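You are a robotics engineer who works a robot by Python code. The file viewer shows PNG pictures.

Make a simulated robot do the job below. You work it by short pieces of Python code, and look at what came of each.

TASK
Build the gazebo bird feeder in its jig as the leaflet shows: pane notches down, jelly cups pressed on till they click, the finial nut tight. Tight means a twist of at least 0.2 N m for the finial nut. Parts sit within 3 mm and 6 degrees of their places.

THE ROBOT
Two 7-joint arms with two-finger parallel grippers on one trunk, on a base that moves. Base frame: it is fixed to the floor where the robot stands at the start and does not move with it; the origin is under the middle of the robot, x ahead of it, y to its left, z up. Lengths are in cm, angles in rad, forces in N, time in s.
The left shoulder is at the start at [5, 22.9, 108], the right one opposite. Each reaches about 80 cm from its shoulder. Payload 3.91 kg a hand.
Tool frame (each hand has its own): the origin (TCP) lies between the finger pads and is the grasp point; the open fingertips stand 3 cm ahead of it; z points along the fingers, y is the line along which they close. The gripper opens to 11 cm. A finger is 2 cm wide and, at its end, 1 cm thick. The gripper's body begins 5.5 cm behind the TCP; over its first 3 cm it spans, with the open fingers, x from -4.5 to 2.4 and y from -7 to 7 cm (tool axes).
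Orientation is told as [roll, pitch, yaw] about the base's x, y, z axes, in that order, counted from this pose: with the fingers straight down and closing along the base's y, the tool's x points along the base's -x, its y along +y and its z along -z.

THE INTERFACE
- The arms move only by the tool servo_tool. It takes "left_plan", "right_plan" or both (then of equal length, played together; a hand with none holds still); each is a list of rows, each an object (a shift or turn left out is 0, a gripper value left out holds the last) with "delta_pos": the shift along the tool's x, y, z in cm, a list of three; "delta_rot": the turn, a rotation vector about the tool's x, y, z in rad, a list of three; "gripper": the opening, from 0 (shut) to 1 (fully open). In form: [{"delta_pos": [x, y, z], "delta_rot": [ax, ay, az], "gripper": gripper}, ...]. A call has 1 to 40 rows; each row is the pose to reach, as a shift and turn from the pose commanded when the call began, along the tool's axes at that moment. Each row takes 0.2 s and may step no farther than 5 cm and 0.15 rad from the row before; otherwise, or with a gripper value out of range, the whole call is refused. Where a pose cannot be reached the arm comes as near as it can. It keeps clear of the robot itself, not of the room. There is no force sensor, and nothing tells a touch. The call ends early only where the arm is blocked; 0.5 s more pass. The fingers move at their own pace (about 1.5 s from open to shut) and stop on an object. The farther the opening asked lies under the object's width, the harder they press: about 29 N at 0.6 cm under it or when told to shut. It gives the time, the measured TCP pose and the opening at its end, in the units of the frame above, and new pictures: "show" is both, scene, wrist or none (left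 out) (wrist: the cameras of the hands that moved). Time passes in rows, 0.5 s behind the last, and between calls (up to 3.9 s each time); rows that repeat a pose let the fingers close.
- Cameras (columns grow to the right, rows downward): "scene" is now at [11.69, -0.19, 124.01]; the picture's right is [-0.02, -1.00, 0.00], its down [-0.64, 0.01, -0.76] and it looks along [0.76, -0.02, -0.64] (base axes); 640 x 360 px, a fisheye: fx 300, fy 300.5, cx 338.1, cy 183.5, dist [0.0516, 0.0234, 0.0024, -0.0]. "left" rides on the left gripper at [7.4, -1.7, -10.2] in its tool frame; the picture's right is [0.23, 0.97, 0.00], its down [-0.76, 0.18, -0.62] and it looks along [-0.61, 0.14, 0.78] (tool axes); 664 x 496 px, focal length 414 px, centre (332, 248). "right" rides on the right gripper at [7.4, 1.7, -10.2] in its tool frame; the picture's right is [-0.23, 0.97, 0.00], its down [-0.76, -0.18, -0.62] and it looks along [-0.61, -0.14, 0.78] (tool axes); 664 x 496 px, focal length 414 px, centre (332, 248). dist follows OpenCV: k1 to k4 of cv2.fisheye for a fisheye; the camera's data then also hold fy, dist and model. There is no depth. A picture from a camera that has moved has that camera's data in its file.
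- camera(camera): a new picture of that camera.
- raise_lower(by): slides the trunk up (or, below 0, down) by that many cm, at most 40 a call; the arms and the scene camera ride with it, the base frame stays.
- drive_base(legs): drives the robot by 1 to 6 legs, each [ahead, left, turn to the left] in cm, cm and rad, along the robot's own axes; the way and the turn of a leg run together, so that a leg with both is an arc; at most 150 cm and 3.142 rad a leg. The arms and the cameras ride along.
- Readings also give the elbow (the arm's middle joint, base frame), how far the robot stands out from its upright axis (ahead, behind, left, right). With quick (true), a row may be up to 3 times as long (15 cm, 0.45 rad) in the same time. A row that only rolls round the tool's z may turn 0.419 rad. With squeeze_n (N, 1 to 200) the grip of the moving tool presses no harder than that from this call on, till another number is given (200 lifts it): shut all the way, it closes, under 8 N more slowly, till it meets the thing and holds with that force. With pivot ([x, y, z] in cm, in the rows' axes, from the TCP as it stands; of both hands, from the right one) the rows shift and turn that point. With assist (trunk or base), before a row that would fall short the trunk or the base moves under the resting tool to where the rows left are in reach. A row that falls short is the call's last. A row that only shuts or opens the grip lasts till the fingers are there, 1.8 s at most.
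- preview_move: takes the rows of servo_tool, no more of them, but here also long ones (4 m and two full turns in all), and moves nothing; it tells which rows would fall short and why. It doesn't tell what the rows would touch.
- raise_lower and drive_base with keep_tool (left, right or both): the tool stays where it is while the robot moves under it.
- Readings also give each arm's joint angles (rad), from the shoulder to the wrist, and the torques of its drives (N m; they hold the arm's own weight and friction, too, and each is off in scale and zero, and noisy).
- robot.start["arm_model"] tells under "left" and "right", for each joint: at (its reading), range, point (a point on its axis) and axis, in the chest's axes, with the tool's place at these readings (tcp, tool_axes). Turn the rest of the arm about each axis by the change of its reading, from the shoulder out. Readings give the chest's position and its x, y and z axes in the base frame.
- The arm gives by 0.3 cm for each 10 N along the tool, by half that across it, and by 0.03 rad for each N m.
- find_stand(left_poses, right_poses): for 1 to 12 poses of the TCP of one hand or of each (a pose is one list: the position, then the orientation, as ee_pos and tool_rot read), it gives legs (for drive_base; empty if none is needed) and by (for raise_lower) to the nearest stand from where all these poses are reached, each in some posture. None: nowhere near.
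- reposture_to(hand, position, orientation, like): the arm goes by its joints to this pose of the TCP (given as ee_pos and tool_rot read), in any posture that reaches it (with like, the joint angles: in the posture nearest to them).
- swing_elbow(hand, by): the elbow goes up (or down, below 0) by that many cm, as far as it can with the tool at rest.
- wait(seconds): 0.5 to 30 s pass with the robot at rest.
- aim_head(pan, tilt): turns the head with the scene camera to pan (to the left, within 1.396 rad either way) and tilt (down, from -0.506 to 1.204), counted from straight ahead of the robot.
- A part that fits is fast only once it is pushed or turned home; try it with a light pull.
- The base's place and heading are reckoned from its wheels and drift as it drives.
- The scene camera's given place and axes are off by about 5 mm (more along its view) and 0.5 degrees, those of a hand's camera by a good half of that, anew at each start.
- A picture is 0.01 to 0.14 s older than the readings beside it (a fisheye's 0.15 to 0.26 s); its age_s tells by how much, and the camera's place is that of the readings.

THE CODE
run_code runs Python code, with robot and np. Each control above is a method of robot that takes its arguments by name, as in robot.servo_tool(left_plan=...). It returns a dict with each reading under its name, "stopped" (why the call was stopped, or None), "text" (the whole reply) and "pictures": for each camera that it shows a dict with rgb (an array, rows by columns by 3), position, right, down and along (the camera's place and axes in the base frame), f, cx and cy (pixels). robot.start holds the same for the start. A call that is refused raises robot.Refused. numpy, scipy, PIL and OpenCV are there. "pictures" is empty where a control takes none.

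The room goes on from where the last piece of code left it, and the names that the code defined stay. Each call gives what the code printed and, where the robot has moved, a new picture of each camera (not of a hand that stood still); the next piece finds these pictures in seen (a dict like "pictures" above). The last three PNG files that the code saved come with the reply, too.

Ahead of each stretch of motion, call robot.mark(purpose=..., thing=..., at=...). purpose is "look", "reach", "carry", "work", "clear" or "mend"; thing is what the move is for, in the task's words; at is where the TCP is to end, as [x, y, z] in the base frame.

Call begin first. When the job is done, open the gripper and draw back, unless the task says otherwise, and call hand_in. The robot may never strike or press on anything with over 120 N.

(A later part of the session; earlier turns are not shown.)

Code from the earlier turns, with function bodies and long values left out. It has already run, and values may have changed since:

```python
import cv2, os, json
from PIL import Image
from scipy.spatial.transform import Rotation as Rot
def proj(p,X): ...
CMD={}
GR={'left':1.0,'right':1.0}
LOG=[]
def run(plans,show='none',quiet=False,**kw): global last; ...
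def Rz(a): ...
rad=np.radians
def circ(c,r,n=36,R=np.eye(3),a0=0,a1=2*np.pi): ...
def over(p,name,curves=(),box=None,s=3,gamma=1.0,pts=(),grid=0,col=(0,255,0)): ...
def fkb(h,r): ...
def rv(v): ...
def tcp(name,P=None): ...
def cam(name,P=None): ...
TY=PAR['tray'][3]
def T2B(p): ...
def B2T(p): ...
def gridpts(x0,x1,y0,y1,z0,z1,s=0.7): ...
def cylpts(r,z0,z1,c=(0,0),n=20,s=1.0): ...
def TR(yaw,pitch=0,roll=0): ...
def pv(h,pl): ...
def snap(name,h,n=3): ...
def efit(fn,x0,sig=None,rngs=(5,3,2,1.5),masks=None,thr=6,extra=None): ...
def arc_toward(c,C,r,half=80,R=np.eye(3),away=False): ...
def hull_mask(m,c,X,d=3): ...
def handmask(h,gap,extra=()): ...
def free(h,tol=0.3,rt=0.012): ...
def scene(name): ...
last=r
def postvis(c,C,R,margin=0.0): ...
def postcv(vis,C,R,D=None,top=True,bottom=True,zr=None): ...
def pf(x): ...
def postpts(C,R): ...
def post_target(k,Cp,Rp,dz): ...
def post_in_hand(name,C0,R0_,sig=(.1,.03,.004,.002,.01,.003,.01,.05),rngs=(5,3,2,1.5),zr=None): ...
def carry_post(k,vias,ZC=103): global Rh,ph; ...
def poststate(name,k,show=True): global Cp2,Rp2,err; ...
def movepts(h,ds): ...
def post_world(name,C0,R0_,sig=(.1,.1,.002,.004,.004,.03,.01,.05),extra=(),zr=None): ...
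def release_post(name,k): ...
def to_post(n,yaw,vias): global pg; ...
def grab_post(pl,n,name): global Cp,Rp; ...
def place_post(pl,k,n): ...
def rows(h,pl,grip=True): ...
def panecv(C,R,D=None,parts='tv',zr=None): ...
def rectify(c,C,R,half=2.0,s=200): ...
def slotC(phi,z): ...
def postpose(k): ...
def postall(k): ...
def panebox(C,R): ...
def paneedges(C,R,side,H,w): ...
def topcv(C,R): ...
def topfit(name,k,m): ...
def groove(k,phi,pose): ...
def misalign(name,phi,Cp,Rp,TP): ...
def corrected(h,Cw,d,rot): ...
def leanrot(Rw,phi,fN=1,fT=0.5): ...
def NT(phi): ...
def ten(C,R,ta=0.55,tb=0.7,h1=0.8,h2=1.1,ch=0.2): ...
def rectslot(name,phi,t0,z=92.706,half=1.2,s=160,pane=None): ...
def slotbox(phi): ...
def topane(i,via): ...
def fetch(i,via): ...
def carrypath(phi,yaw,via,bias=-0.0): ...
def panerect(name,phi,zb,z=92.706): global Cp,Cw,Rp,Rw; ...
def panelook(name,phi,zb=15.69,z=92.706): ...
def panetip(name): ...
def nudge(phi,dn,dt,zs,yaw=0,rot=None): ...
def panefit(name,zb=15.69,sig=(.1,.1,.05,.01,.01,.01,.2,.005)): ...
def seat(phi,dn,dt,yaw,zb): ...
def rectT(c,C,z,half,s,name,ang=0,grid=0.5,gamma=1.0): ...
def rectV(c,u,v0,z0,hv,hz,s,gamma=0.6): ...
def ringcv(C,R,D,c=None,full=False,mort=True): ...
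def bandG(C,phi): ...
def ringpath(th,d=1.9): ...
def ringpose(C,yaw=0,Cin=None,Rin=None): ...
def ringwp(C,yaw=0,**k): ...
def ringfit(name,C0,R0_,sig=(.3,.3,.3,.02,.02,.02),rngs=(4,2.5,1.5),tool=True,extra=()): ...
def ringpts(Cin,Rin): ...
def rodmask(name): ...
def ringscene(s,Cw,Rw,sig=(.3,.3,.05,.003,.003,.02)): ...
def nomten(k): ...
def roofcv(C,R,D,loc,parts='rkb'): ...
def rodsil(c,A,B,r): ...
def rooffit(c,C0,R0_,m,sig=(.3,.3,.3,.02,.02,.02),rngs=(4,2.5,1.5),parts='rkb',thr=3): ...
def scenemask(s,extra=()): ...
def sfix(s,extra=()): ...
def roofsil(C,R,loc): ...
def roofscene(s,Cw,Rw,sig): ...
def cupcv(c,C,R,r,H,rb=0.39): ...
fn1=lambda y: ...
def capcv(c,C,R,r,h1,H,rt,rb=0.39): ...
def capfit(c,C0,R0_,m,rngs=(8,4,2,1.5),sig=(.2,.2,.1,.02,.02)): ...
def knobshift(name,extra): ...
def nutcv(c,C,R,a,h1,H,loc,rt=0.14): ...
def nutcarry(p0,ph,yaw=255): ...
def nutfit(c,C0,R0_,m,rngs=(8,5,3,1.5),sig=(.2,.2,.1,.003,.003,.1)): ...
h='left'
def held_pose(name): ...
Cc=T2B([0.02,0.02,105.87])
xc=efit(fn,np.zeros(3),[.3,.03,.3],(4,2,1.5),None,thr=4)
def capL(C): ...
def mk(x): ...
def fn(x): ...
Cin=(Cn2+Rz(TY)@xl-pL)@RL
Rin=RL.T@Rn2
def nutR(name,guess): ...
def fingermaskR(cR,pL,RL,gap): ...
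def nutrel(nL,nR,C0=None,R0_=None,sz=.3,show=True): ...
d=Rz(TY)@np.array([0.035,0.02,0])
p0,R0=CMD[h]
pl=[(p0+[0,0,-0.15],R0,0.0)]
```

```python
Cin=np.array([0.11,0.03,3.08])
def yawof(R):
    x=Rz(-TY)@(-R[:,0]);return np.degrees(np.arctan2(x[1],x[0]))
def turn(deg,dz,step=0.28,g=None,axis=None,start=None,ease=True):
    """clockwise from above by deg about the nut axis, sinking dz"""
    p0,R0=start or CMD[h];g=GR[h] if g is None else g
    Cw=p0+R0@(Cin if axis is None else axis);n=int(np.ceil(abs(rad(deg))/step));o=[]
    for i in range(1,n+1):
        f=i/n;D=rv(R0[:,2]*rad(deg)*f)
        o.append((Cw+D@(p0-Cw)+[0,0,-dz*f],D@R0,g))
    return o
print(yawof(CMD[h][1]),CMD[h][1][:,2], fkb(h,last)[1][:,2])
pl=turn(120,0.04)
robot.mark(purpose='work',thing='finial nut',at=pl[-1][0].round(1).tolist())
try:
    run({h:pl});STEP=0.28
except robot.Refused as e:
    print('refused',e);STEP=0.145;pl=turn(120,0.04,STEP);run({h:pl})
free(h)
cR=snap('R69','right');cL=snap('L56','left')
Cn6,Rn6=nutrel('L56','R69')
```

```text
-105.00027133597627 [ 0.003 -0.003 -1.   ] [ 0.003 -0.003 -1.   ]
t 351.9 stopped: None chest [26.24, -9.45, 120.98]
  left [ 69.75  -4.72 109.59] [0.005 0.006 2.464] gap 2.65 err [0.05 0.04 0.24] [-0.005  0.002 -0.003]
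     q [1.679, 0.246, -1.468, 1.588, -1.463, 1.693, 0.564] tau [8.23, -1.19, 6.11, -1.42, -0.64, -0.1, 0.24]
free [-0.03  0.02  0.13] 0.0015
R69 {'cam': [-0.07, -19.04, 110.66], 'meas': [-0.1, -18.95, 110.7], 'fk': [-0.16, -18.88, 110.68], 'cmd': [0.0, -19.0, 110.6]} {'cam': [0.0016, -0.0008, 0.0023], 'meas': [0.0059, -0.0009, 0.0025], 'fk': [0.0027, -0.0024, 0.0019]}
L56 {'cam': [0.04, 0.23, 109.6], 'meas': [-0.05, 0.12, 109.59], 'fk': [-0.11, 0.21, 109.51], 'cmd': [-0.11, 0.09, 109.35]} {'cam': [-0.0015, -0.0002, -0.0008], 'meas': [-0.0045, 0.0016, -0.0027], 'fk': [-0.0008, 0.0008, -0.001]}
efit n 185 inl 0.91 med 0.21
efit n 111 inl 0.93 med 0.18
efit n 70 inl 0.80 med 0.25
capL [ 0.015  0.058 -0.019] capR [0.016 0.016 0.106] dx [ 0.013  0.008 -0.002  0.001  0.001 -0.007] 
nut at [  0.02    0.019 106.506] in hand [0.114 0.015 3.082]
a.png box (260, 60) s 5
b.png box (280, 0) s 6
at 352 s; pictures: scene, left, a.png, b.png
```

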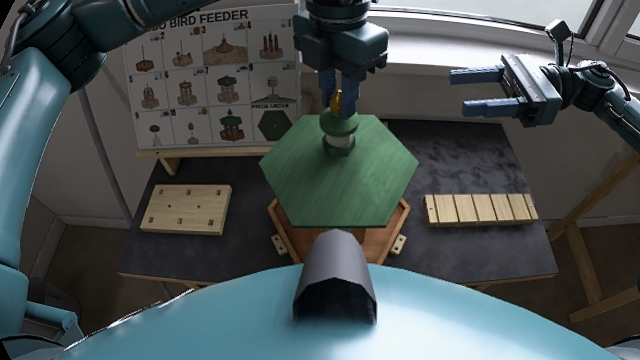

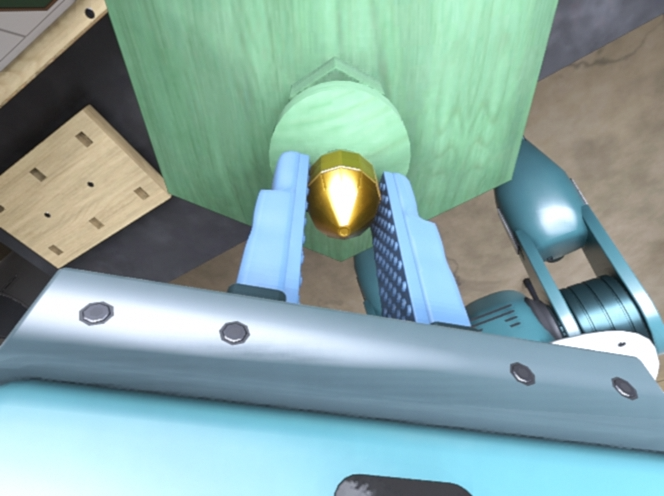

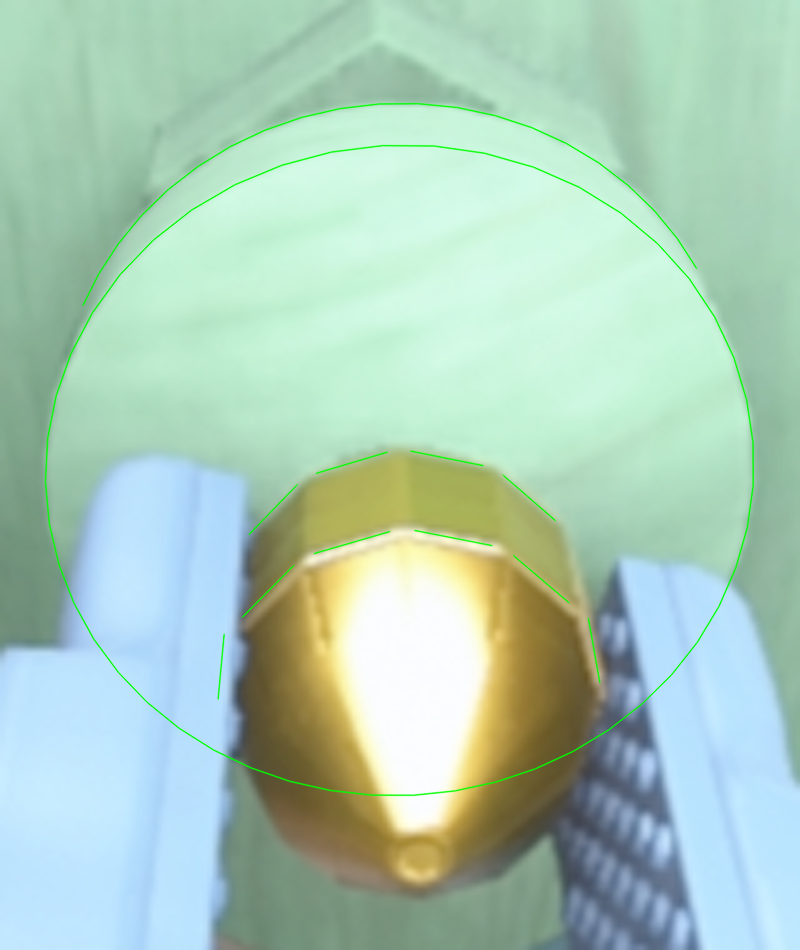

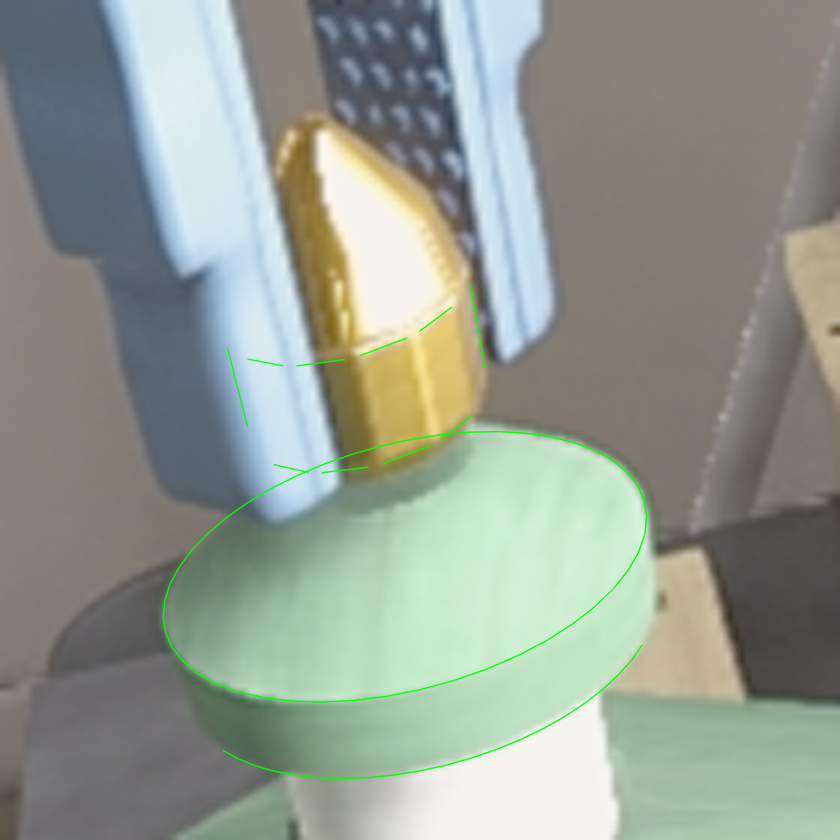

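```python
pl=turn(180,0.09,STEP)
print(pv(h,pl) if False else '')
robot.mark(purpose='work',thing='finial nut',at=pl[-1][0].round(1).tolist())
run({h:pl});free(h)
cR=snap('R70','right');cL=snap('L57','left')
Cn7,Rn7=nutrel('L57','R70')
```

```text
t 354.6 stopped: None chest [26.34, -9.46, 120.97]
  left [ 70.06  -4.9  109.43] [-0.002 -0.002 -0.676] gap 2.65 err [0.23 0.04 0.17] [ 0.     0.003 -0.001]
     q [1.62, 0.229, -1.396, 1.574, -1.522, 1.754, -2.58] tau [7.73, -1.34, 5.9, -0.18, 0.13, 0.35, 0.23]
free [0.15 0.03 0.11] 0.0037
R70 {'cam': [-0.02, -19.06, 110.63], 'meas': [-0.06, -18.98, 110.68], 'fk': [-0.06, -18.9, 110.64], 'cmd': [0.0, -19.0, 110.6]} {'cam': [0.0017, -0.0001, 0.0022], 'meas': [0.0018, -0.0008, 0.0014], 'fk': [0.0027, -0.0017, 0.0019]}
L57 {'cam': [0.29, -0.11, 109.65], 'meas': [0.24, -0.09, 109.43], 'fk': [0.18, -0.01, 109.45], 'cmd': [0.01, -0.11, 109.26]} {'cam': [0.0004, 0.0019, -0.0033], 'meas': [0.0003, 0.0028, -0.0011], 'fk': [0.0013, 0.0019, -0.0029]}
efit n 167 inl 0.84 med 0.22
efit n 107 inl 0.90 med 0.19
efit n 70 inl 0.94 med 0.17
capL [ 0.134  0.039 -0.084] capR [0.038 0.061 0.048] dx [ 0.01   0.031  0.    -0.013  0.     0.002] 
nut at [  0.058   0.014 106.514] in hand [0.126 0.059 3.08 ]
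a.png box (260, 60) s 5
b.png box (280, 0) s 6
at 355 s; pictures: scene, left, a.png, b.png
```

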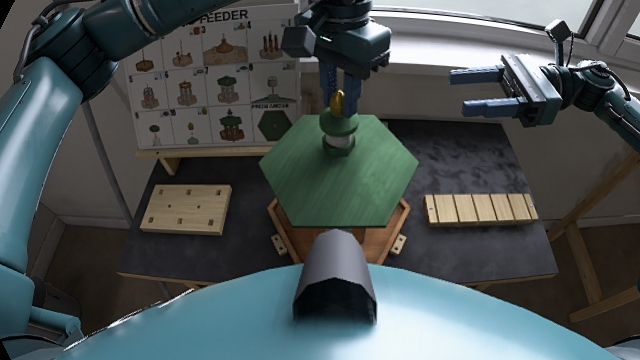

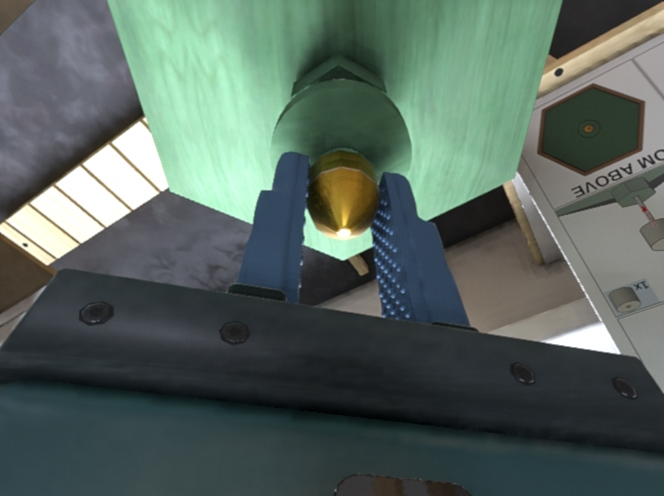

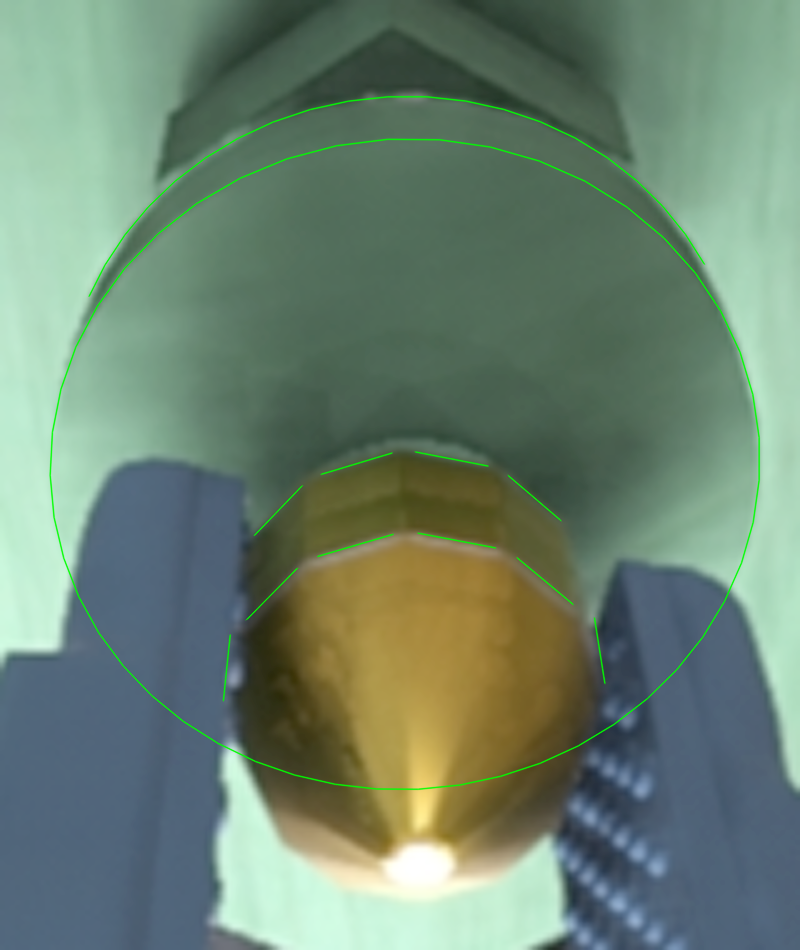

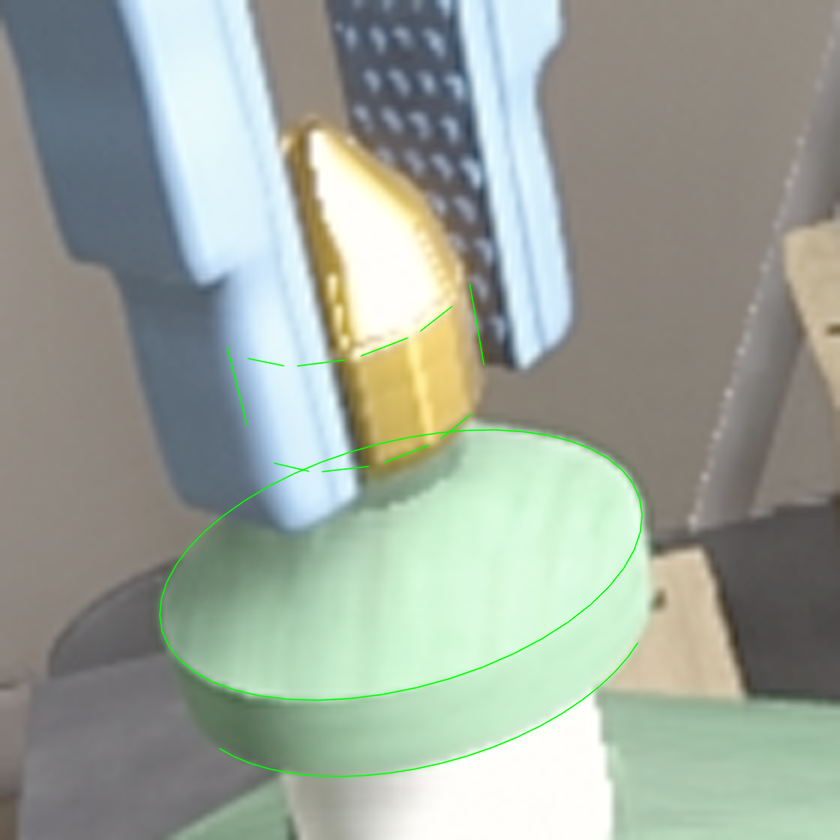

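```python
def ecc(a,b,box,init=(0,0)):
    A=cv2.cvtColor(cam(a)['rgb'].astype(np.uint8),cv2.COLOR_RGB2GRAY).astype(np.float32);B=cv2.cvtColor(cam(b)['rgb'].astype(np.uint8),cv2.COLOR_RGB2GRAY).astype(np.float32)
    x0,y0,x1,y1=box;M=np.array([[1,0,x0+init[0]],[0,1,y0+init[1]]],np.float32)
    cc,M=cv2.findTransformECC(A[y0:y1,x0:x1].copy(),B,M,cv2.MOTION_TRANSLATION,(3,100,1e-5),None,1)
    return (M[:,2]-[x0,y0]).round(2),round(cc,3)
for b in ['R67','R69','R70']:
    print(b,'cap',ecc('R68',b,(305,100,392,140)))
print(ecc('R69','R70',(338,22,356,76)),ecc('R69','R70',(340,40,360,72)))
ims=[cam(n)['rgb'][5:95,305:385] for n in ['R68','R69','R70']]
im=cv2.resize(np.hstack(ims),None,fx=7,fy=7,interpolation=cv2.INTER_CUBIC);im=(255*(np.clip(im,0,255)/255.)**0.7).astype(np.uint8)
for y in range(0,im.shape[0],35): im[y,::4]=(255,0,0)
Image.fromarray(im).save('a.png')
print(proj(cR,T2B([0,0,109.8])),proj(cR,T2B([0,0,109.7])))
```

```text
R67 cap (array([0.09, 0.21]), 0.999)
R69 cap (array([0.8 , 0.36]), 0.996)
R70 cap (array([0.15, 0.12]), 0.996)
(array([-0.54,  0.59]), 0.986) (array([-0.68,  0.32]), 0.987)
[328.365  18.014] [328.736  19.704]
at 355 s; pictures: a.png
```

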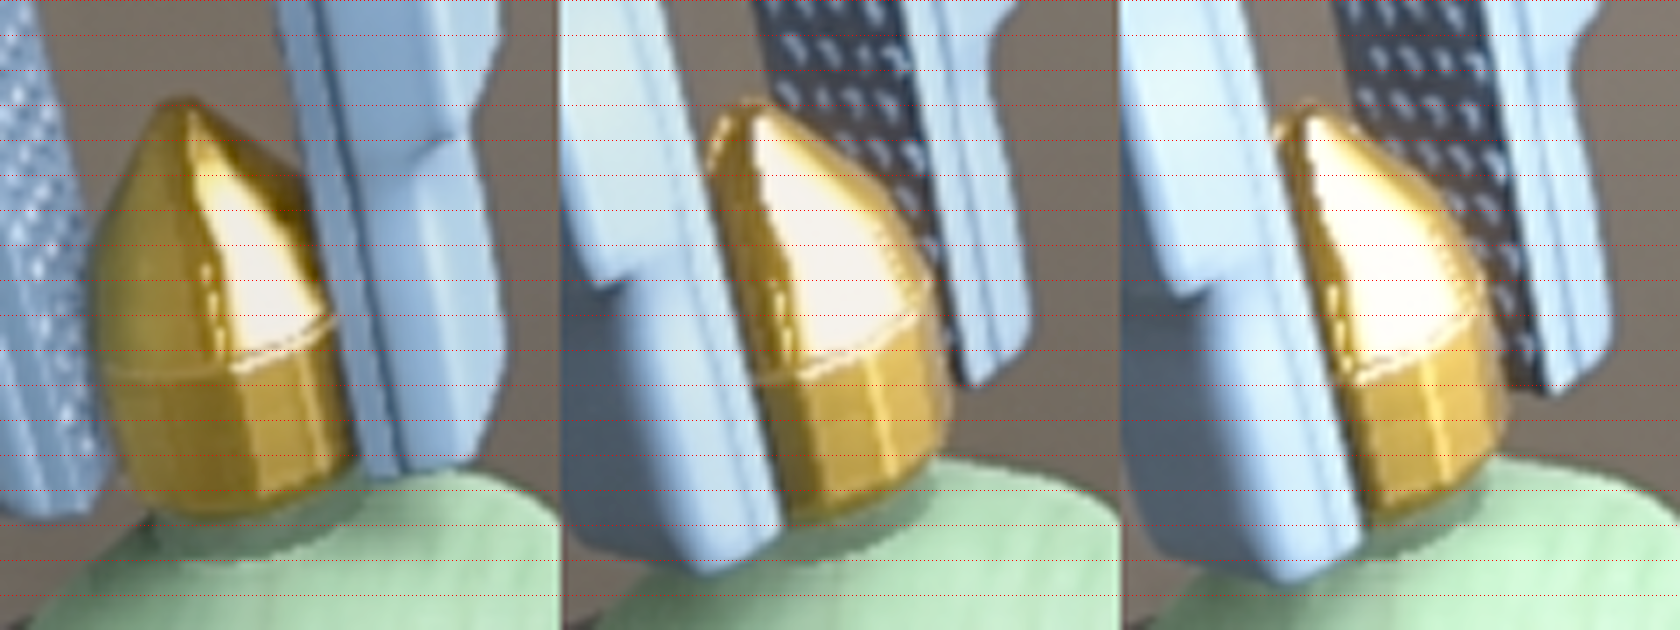

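```python
AX=np.array([0,0.03,3.1]); CEN=np.array([-0.03,0.0])
def gpose(yaw,z):
    R=TR(yaw);p=T2B([CEN[0],CEN[1],z])-R@[AX[0],AX[1],0];return p,R
def stroke(zg,deg=300,y0=255,yfrom=None,gopen=0.335,step=0.35):
    p0,R0=CMD[h];ya=yawof(R0) if yfrom is None else yfrom
    o=[(p0,R0,gopen)]
    n=int(np.ceil(rad(y0-ya)/0.405));pa,Ra=gpose(ya,zg);dR=Rot.from_matrix(R0@Ra.T).as_rotvec()
    for i in range(1,n+1):
        f=i/n;p,R=gpose(ya+(y0-ya)*f,zg);w=max(0,1-i/5)
        o.append((p+(p0-pa)*w,rv(dR*w)@R,gopen))
    o.append((o[-1][0],o[-1][1],gopen));o.append((o[-1][0],o[-1][1],0.0))
    n=int(np.ceil(rad(deg)/step))
    for i in range(1,n+1):
        f=i/n;p,R=gpose(y0-deg*f,zg-0.1*deg*f/360-0.02*min(1,3*f));o.append((p,R,0.0))
    return o
ZG=109.40
pl=stroke(ZG);print(len(pl),yawof(CMD[h][1]))
rw=rows(h,pl);print(rw[0],rw[1],rw[13],rw[14],rw[15],rw[-1],sep='\n')
robot.mark(purpose='work',thing='finial nut',at=pl[-1][0].round(1).tolist())
run({h:pl});free(h)
Cin=np.array([0,0.03,3.02])
cR=snap('R71','right');cL=snap('L58','left')
Cn8,Rn8=nutrel('L58','R71')
print('cap',ecc('R70','R71',(305,100,392,140)),'nut',ecc('R70','R71',(340,22,356,72),(0.3,1.3)))
```

```text
31 -44.99993771460714
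{'delta_pos': [0.0, 0.0, 0.0], 'delta_rot': [0.0, 0.0, 0.0], 'gripper': 0.335}
{'delta_pos': [0.0085, 0.0066, -0.0288], 'delta_rot': [-0.00028, 0.00085, -0.40277], 'gripper': 0.335}
{'delta_pos': [0.1273, 0.0361, -0.1444], 'delta_rot': [-0.00936, -0.02136, -5.23593], 'gripper': 0.335}
{'delta_pos': [0.1273, 0.0361, -0.1444], 'delta_rot': [-0.00936, -0.02136, -5.23593], 'gripper': 0.335}
{'delta_pos': [0.1273, 0.0361, -0.1444], 'delta_rot': [-0.00936, -0.02136, -5.23593], 'gripper': 0.0}
{'delta_pos': [0.1018, 0.0211, -0.0409], 'delta_rot': [-0.00049, 0.00443, 0.0], 'gripper': 0.0}
t 362.1 stopped: None chest [26.33, -9.59, 121.39]
  left [ 69.94  -4.81 109.31] [ 0.    -0.001 -0.676] gap 2.6 err [0.17 0.05 0.01] [-0.001 -0.001 -0.001]
     q [1.613, 0.232, -1.405, 1.583, -1.525, 1.745, -2.574] tau [9.15, -1.58, 7.89, -0.88, -0.17, 0.08, 0.25]
free [ 0.07 -0.08 -0.07] 0.0026
R71 {'cam': [-0.02, -19.04, 110.64], 'meas': [-0.05, -18.96, 110.68], 'fk': [-0.11, -19.03, 110.66], 'cmd': [0.0, -19.0, 110.6]} {'cam': [0.0015, -0.0002, 0.0023], 'meas': [0.0018, -0.0008, 0.0014], 'fk': [0.0027, -0.0011, 0.0028]}
L58 {'cam': [0.13, -0.03, 109.39], 'meas': [0.13, 0.01, 109.31], 'fk': [-0.01, -0.12, 109.31], 'cmd': [-0.05, -0.02, 109.3]} {'cam': [0.0007, -0.0001, -0.0017], 'meas': [-0.0006, -0.0008, -0.0011], 'fk': [-0.0011, 0.0016, -0.0018]}
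efit n 165 inl 0.76 med 0.30
efit n 106 inl 0.93 med 0.15
efit n 68 inl 0.93 med 0.17
capL [ 0.088 -0.042 -0.144] capR [0.015 0.008 0.056] dx [ 0.052 -0.026 -0.027 -0.     0.    -0.007] 
nut at [  0.065  -0.009 106.434] in hand [-0.055  0.049  3.047]
a.png box (260, 60) s 5
b.png box (280, 0) s 6
cap (array([0.07, 0.23]), 0.999) nut (array([0.16, 1.36]), 0.984)
at 362 s; pictures: scene, a.png, b.png
```

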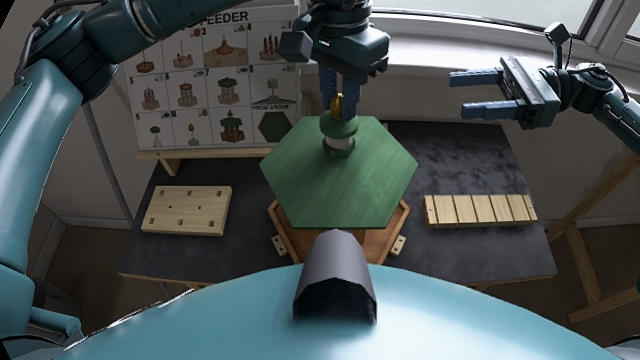

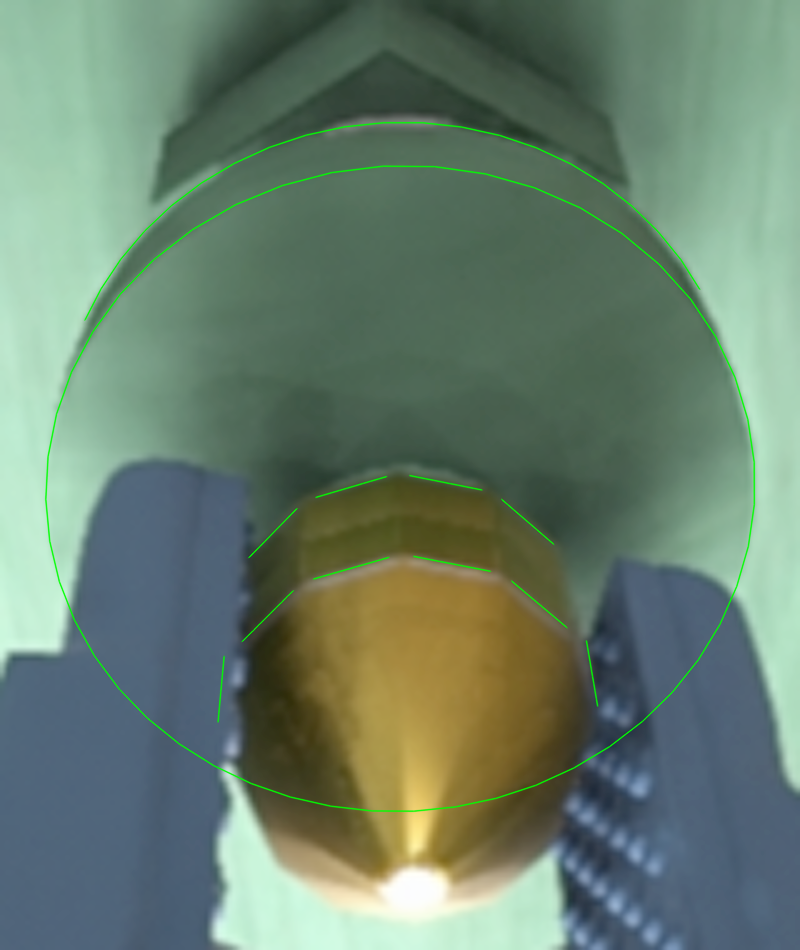

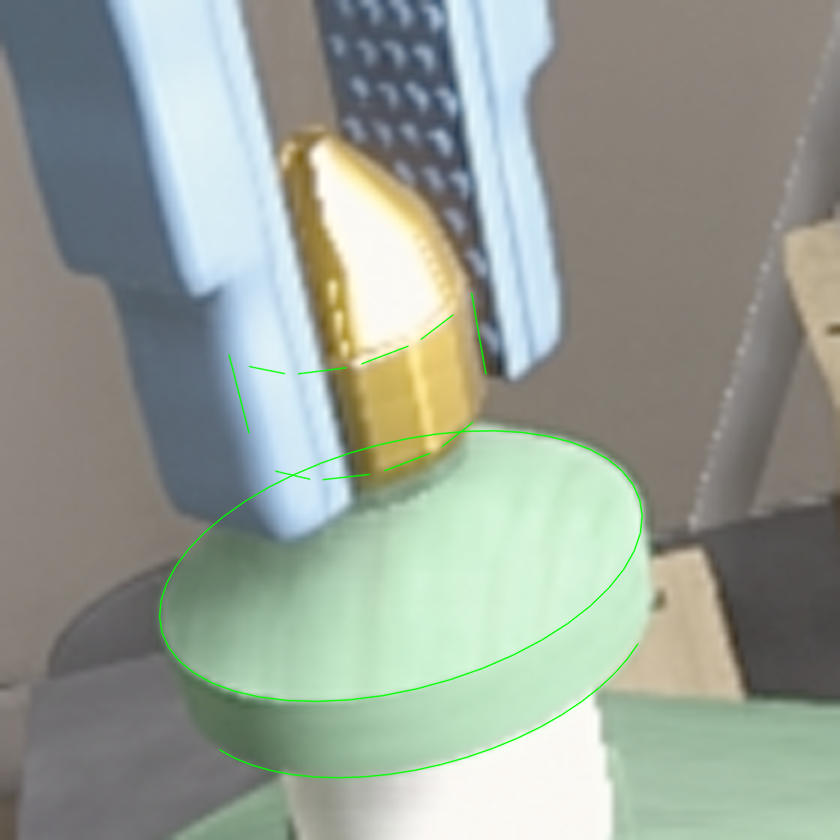

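```python
k=71
def dostroke(zg,deg=300,**kw):
    global k
    pl=stroke(zg,deg,**kw)
    robot.mark(purpose='work',thing='finial nut',at=pl[-1][0].round(1).tolist())
    run({h:pl});free(h);k+=1
    snap('R%d'%k,'right')
    a=ecc('R70','R%d'%k,(305,100,392,140))[0];b=ecc('R%d'%(k-1),'R%d'%k,(340,24,356,60),(0.3,1.2))
    print('cap',a,'nut step',b)
    return last['left_joint torques'][6]
ZG-=0.083
t=dostroke(ZG)
if t>0.15:
    ZG-=0.083
    t=dostroke(ZG)
cL=snap('L59','left');Cin=np.array([-0.03,0.04,3.04])
Cn9,Rn9=nutrel('L59','R%d'%k)
```

```text
t 369.5 stopped: None chest [26.42, -9.45, 121.16]
  left [ 69.94  -4.85 109.22] [ 0.001  0.001 -0.679] gap 2.6 err [0.17 0.01 0.01] [ 0.001  0.    -0.004]
     q [1.616, 0.23, -1.401, 1.58, -1.524, 1.751, -2.578] tau [9.07, -1.74, 7.78, -0.77, -0.21, 0.15, 0.24]
free [ 0.13 -0.03 -0.02] 0.0052
R72 {'cam': [-0.02, -19.04, 110.64], 'meas': [-0.05, -18.96, 110.69], 'fk': [0.02, -18.93, 110.71], 'cmd': [0.0, -19.0, 110.6]} {'cam': [0.0015, -0.0002, 0.0023], 'meas': [0.0018, -0.0008, 0.0014], 'fk': [0.0024, -0.0015, 0.0014]}
cap [ 0.41 -0.31] nut step (array([0.24, 1.37]), 0.995)
t 377.0 stopped: None chest [26.54, -9.45, 121.48]
  left [ 69.9   -4.9  109.23] [ 0.    -0.001 -0.678] gap 2.63 err [ 0.13 -0.04  0.1 ] [-0.001 -0.001 -0.003]
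     q [1.611, 0.234, -1.408, 1.587, -1.529, 1.742, -2.574] tau [9.16, -1.8, 7.79, -0.83, -0.22, 0.11, 0.27]
free [ 0.15 -0.03  0.02] 0.003
R73 {'cam': [-0.02, -19.04, 110.64], 'meas': [-0.05, -18.96, 110.68], 'fk': [0.11, -18.91, 110.75], 'cmd': [0.0, -19.0, 110.6]} {'cam': [0.0015, -0.0002, 0.0023], 'meas': [0.0018, -0.0008, 0.0014], 'fk': [0.0027, -0.0011, 0.0028]}
cap [ 0.34 -0.19] nut step (array([0.27, 1.01]), 0.997)
L59 {'cam': [0.21, -0.01, 109.35], 'meas': [0.08, -0.08, 109.23], 'fk': [0.21, 0.04, 109.23], 'cmd': [-0.05, -0.02, 109.13]} {'cam': [0.0013, -0.0012, -0.0015], 'meas': [-0.0006, -0.0008, -0.0031], 'fk': [0.0002, -0.0007, -0.0029]}
efit n 139 inl 0.71 med 0.38
efit n 106 inl 0.96 med 0.18
efit n 66 inl 0.83 med 0.20
capL [ 0.19   0.015 -0.889] capR [0.132 0.079 0.085] dx [ 0.044 -0.021 -0.06  -0.    -0.    -0.015] 
nut at [  0.072  -0.042 107.059] in hand [-0.076  0.056  3.1  ]
a.png box (260, 60) s 5
b.png box (280, 0) s 6
at 377 s; pictures: scene, a.png, b.png
```

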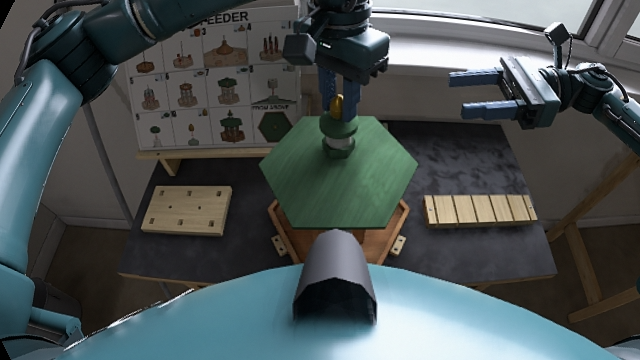

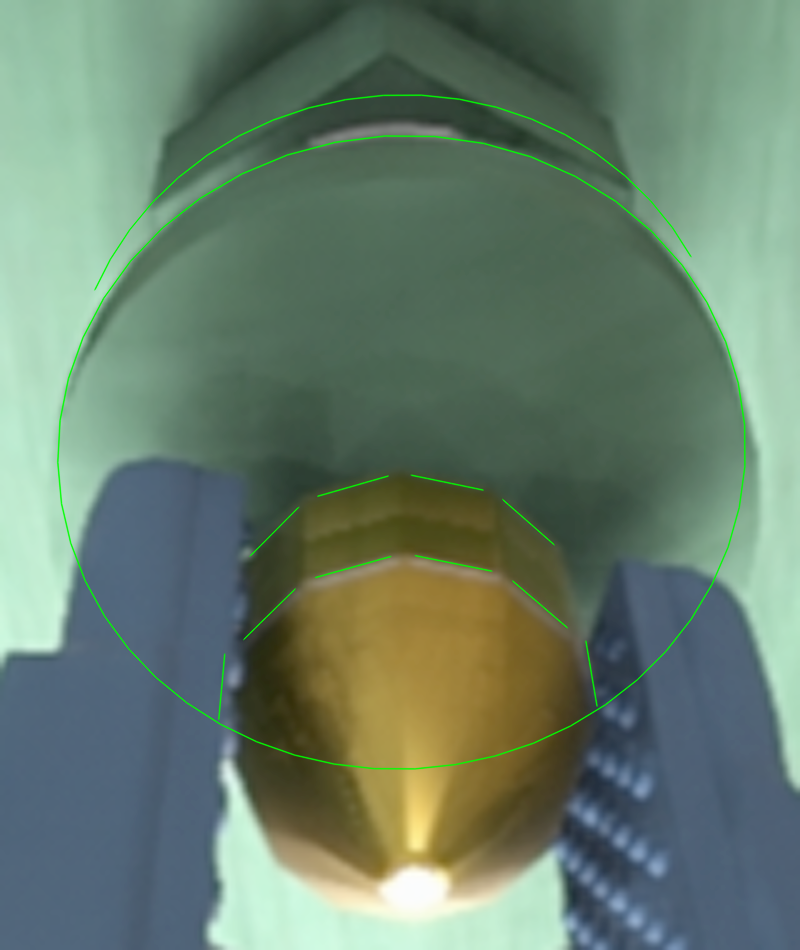

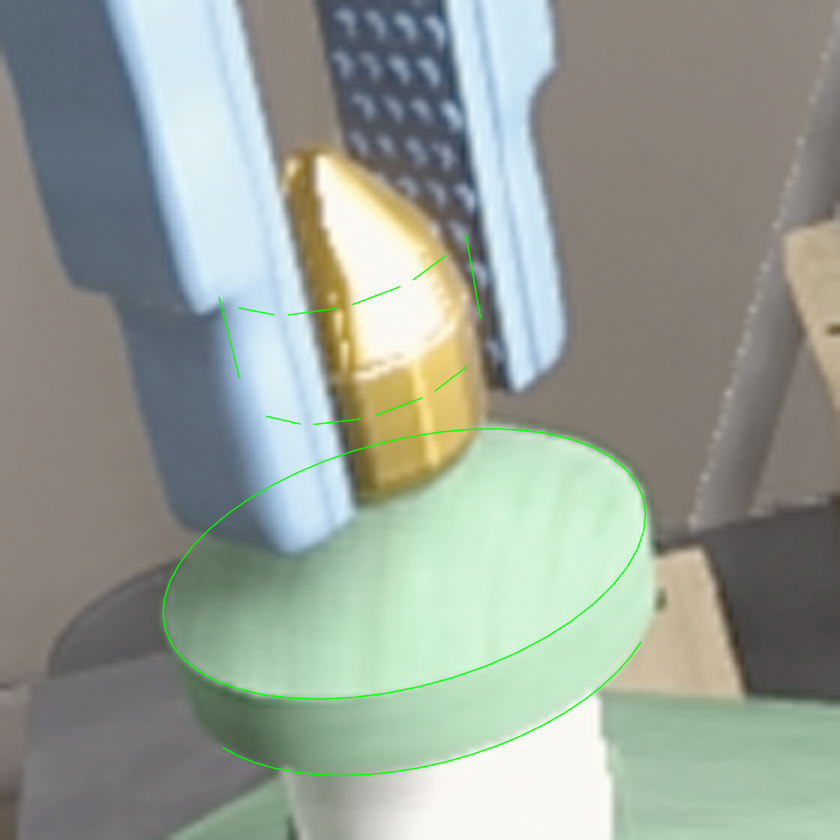

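```python
ZG-=0.083
t=dostroke(ZG)
ims=[cam(n)['rgb'][15:105,305:385] for n in ['R70','R73','R%d'%k]]
im=cv2.resize(np.hstack(ims),None,fx=7,fy=7,interpolation=cv2.INTER_CUBIC);im=(255*(np.clip(im,0,255)/255.)**0.7).astype(np.uint8)
Image.fromarray(im).save('a.png')
s=scene('S26');over(s,'b.png',[],box=(305,75,375,150),s=12,gamma=0.55)
```

```text
t 384.4 stopped: None chest [26.38, -9.37, 121.07]
  left [ 69.85  -4.86 109.18] [ 0.003 -0.001 -0.67 ] gap 2.64 err [0.08 0.   0.13] [ 0.002 -0.003  0.005]
     q [1.614, 0.232, -1.403, 1.583, -1.527, 1.747, -2.567] tau [9.17, -2.8, 7.91, -0.68, 0.03, -0.27, 0.08]
free [0.07 0.02 0.01] 0.0058
R74 {'cam': [-0.01, -19.01, 110.64], 'meas': [-0.04, -18.93, 110.68], 'fk': [0.01, -18.85, 110.69], 'cmd': [0.0, -19.0, 110.6]} {'cam': [0.0013, -0.0, 0.0023], 'meas': [0.0018, -0.0008, -0.0006], 'fk': [0.0022, -0.0015, 0.0012]}
cap [0.3  0.17] nut step (array([0.01, 1.17]), 0.996)
b.png box (305, 75) s 12
at 384 s; pictures: scene, a.png, b.png
```

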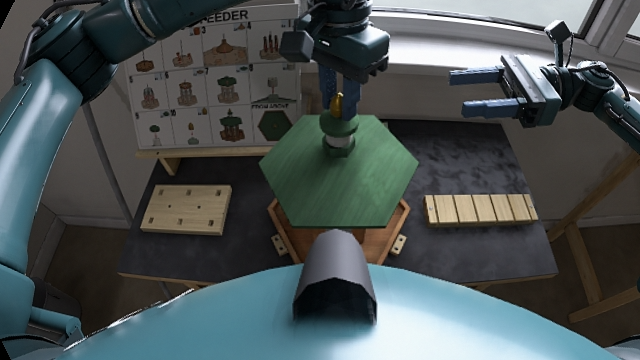

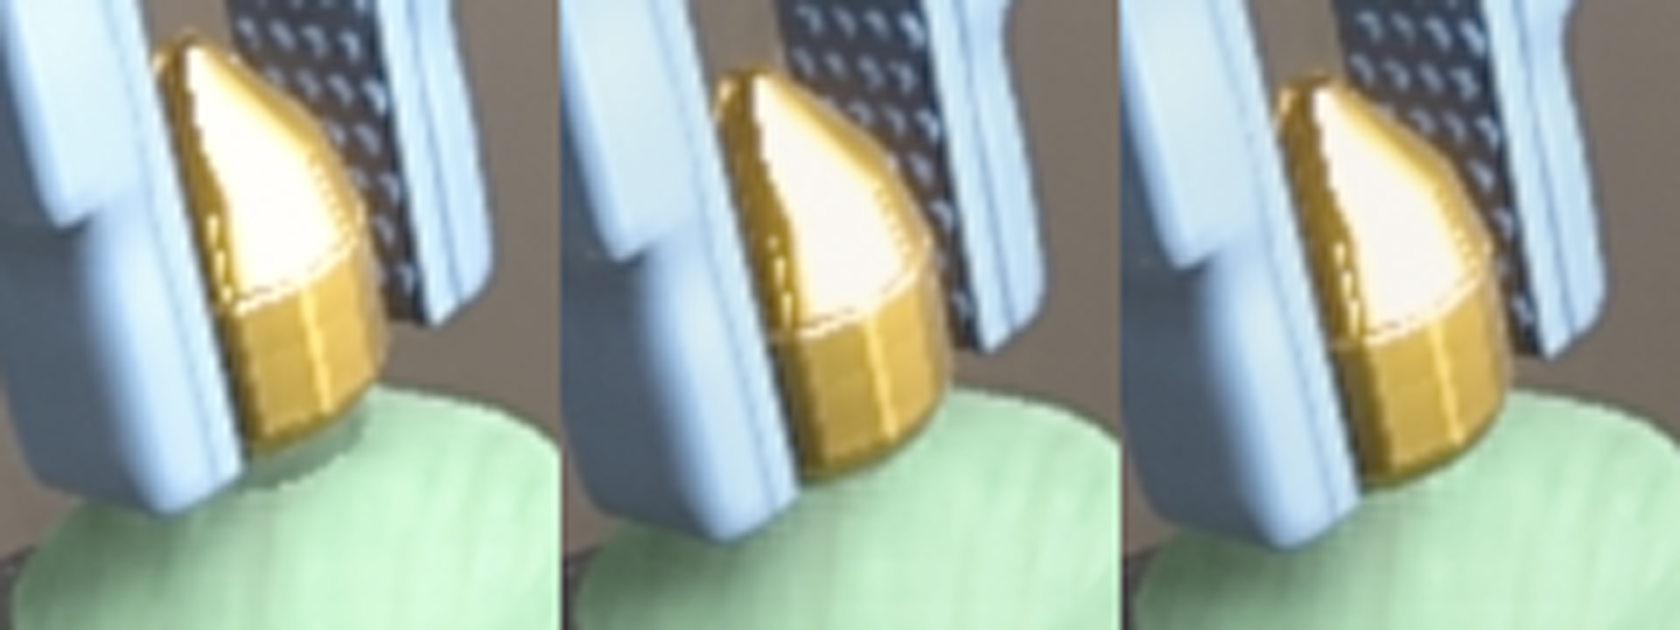

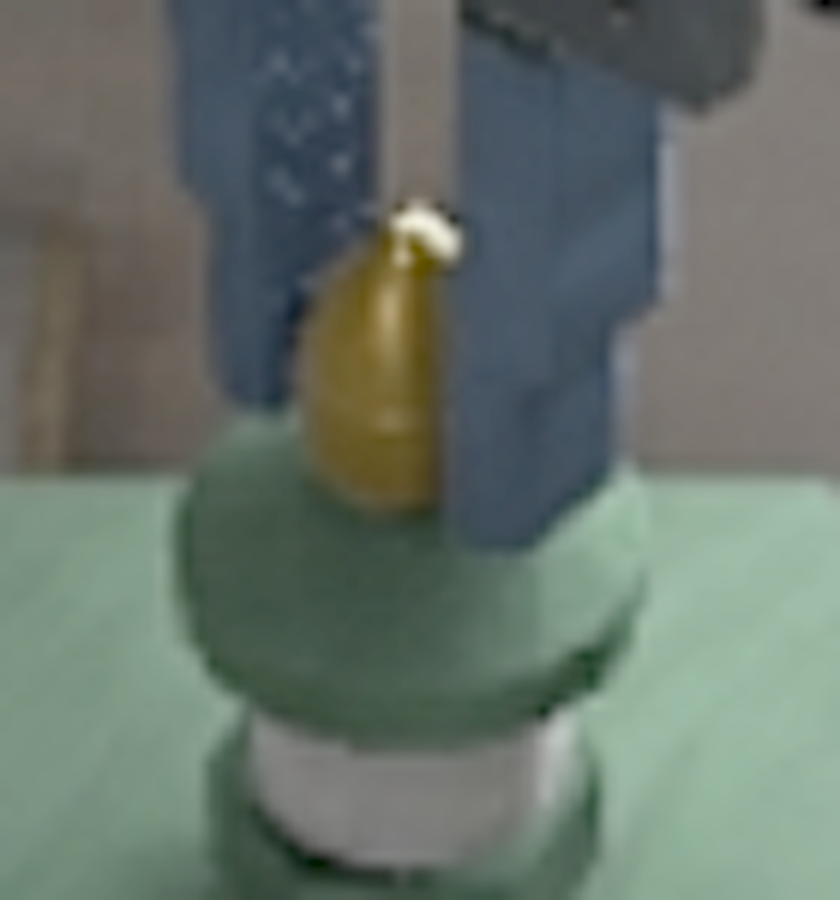

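```python
def taus(n=12):
    T=[]
    for i in range(n):
        r=robot.camera(camera='left')
        if 'left_joint torques' not in r: print(r.keys());break
        T.append(r['left_joint torques'])
    T=np.array(T);print(T.mean(0).round(3),T.std(0).round(3));return T
T=taus()
cL=snap('L60','left')
pL,RL=tcp('L60')
for n in ['L58','L59','L60']:
    c=cam(n);p_,R_=tcp(n)
    C,R=nutfit(c,p_+R_@np.array([-0.05,0.05,3.05]),R_@Rin,handmask('left',2.64,[]),(4,3,1.5),(.2,.2,.02,.002,.002,.1))
    print(n,((C-p_)@R_).round(3),'twist in hand',Rot.from_matrix(Rin.T@R_.T@R).as_rotvec().round(3))
im=np.hstack([cam(n)['rgb'][135:260,280:410] for n in ['L58','L59','L60']])
Image.fromarray((255*(np.clip(cv2.resize(im,None,fx=4,fy=4,interpolation=cv2.INTER_CUBIC),0,255)/255.)**0.6).astype(np.uint8)).save('a.png')
print([ (round(r['time'],1),r['left_joint torques'][6],r['left_joint angles'][6]) for r in LOG[-12:]])
```

```text
dict_keys(['stopped', 'text', 'taken', 'pictures'])
code204:7: RuntimeWarning: Mean of empty slice.
  T=np.array(T);print(T.mean(0).round(3),T.std(0).round(3));return T
numpy/_core/_methods.py:222: RuntimeWarning: Degrees of freedom <= 0 for slice
  ret = _var(a, axis=axis, dtype=dtype, out=out, ddof=ddof,
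numpy/_core/_methods.py:180: RuntimeWarning: invalid value encountered in divide
  arrmean = um.true_divide(arrmean, div, out=arrmean,
numpy/_core/_methods.py:214: RuntimeWarning: invalid value encountered in scalar divide
  ret = ret.dtype.type(ret / rcount)
nan nan
L60 {'cam': [0.14, 0.01, 109.14], 'meas': [0.03, -0.03, 109.18], 'fk': [0.11, 0.11, 109.09], 'cmd': [-0.05, -0.02, 109.05]} {'cam': [-0.0006, -0.0025, 0.007], 'meas': [0.0017, -0.0027, 0.0049], 'fk': [-0.0006, -0.0012, 0.0056]}
efit n 51 inl 0.94 med 0.07
nut [ 0.009 -0.005  0.    -0.     0.001 -0.003] [0.011 0.009 0.02  0.002 0.002 0.023]
L58 [-0.06   0.052  3.05 ] twist in hand [-0.     0.001 -0.003]
efit n 52 inl 0.88 med 0.10
nut [ 0.001 -0.004  0.003 -0.001  0.    -0.017] [0.012 0.009 0.021 0.003 0.002 0.023]
L59 [-0.053  0.047  3.047] twist in hand [-0.001  0.    -0.017]
efit n 51 inl 0.90 med 0.12
nut [-0.004 -0.01   0.001 -0.     0.     0.022] [0.011 0.009 0.02  0.002 0.002 0.023]
L60 [-0.053  0.039  3.049] twist in hand [-0.     0.     0.022]
[(341.7, 0.34, -0.527), (342.4, 0.33, -0.532), (347.6, 0.26, 2.639), (348.6, 0.31, 2.651), (349.4, 0.32, 2.648), (349.8, 0.32, 2.648), (351.9, 0.24, 0.564), (354.6, 0.23, -2.58), (362.1, 0.25, -2.574), (369.5, 0.24, -2.578), (377.0, 0.27, -2.574), (384.4, 0.08, -2.567)]
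at 384 s; pictures: a.png
```

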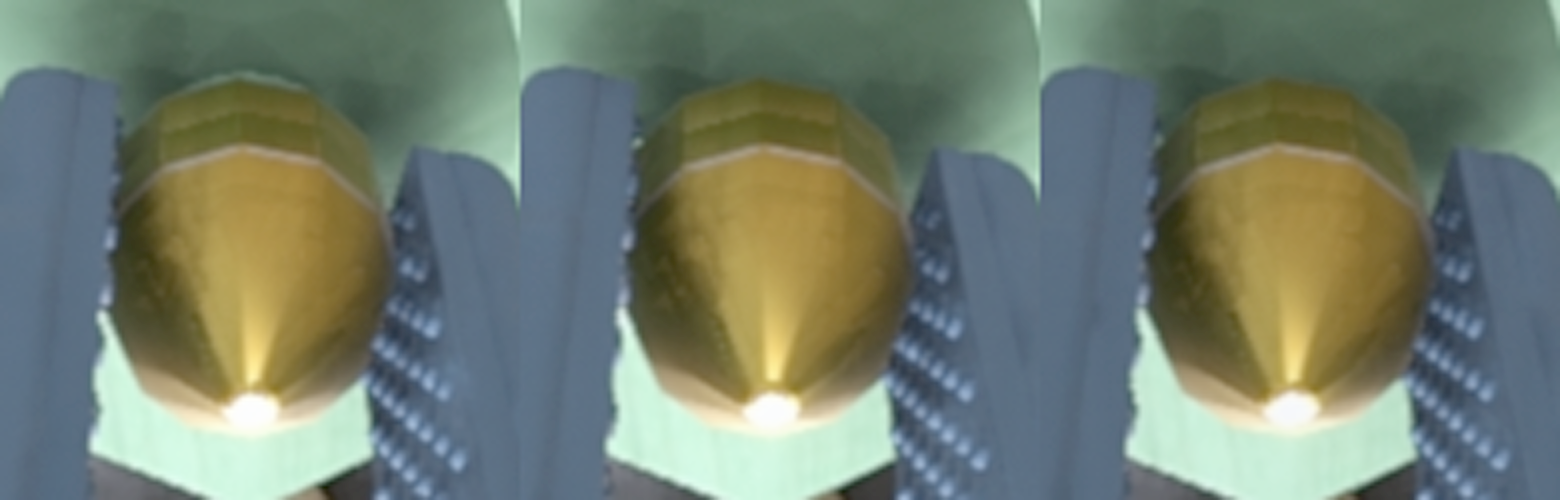

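```python
def more(deg,n=2):
    p0,R0=CMD[h];y=yawof(R0);z=B2T(p0)[2]
    pl=[(*gpose(y-deg*i/n,z-0.1*deg*i/n/360),0.0) for i in range(1,n+1)]
    robot.mark(purpose='work',thing='finial nut',at=pl[-1][0].round(1).tolist())
    run({h:pl});free(h)
def inhand(n):
    c=snap(n,'left');p_,R_=tcp(n)
    C,R=nutfit(c,p_+R_@np.array([-0.05,0.05,3.05]),R_@Rin,handmask('left',2.64,[]),(6,4,3,1.5),(.2,.2,.02,.002,.002,.3))
    print(n,((C-p_)@R_).round(3),'twist in hand',Rot.from_matrix(Rin.T@R_.T@R).as_rotvec().round(3))
    over(c,'a.png',nutfit.cv,box=(280,135,410,260),s=6,gamma=0.6)
more(10);inhand('L61')
```

```text
t 385.1 stopped: None chest [26.38, -9.4, 121.07]
  left [ 69.86  -4.88 109.18] [ 0.002 -0.001 -0.849] gap 2.62 err [ 0.1  -0.02  0.14] [ 0.001 -0.002  0.   ]
     q [1.613, 0.232, -1.4, 1.583, -1.529, 1.749, -2.745] tau [9.1, -1.71, 7.93, -0.63, -0.12, 0.1, 0.07]
free [ 0.09 -0.01  0.04] 0.0035
L61 {'cam': [0.16, 0.0, 109.17], 'meas': [0.04, -0.05, 109.18], 'fk': [0.13, 0.09, 109.15], 'cmd': [-0.05, -0.02, 109.04]} {'cam': [-0.0003, -0.0033, 0.0025], 'meas': [0.0006, -0.0022, 0.0005], 'fk': [-0.0008, -0.0025, 0.0023]}
efit n 46 inl 1.00 med 0.10
nut [-0.021  0.005 -0.005  0.    -0.     0.198] [0.012 0.01  0.022 0.002 0.002 0.023]
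L61 [-0.033  0.038  3.055] twist in hand [ 0.    -0.     0.198]
a.png box (280, 135) s 6
at 385 s; pictures: scene, left, a.png
```

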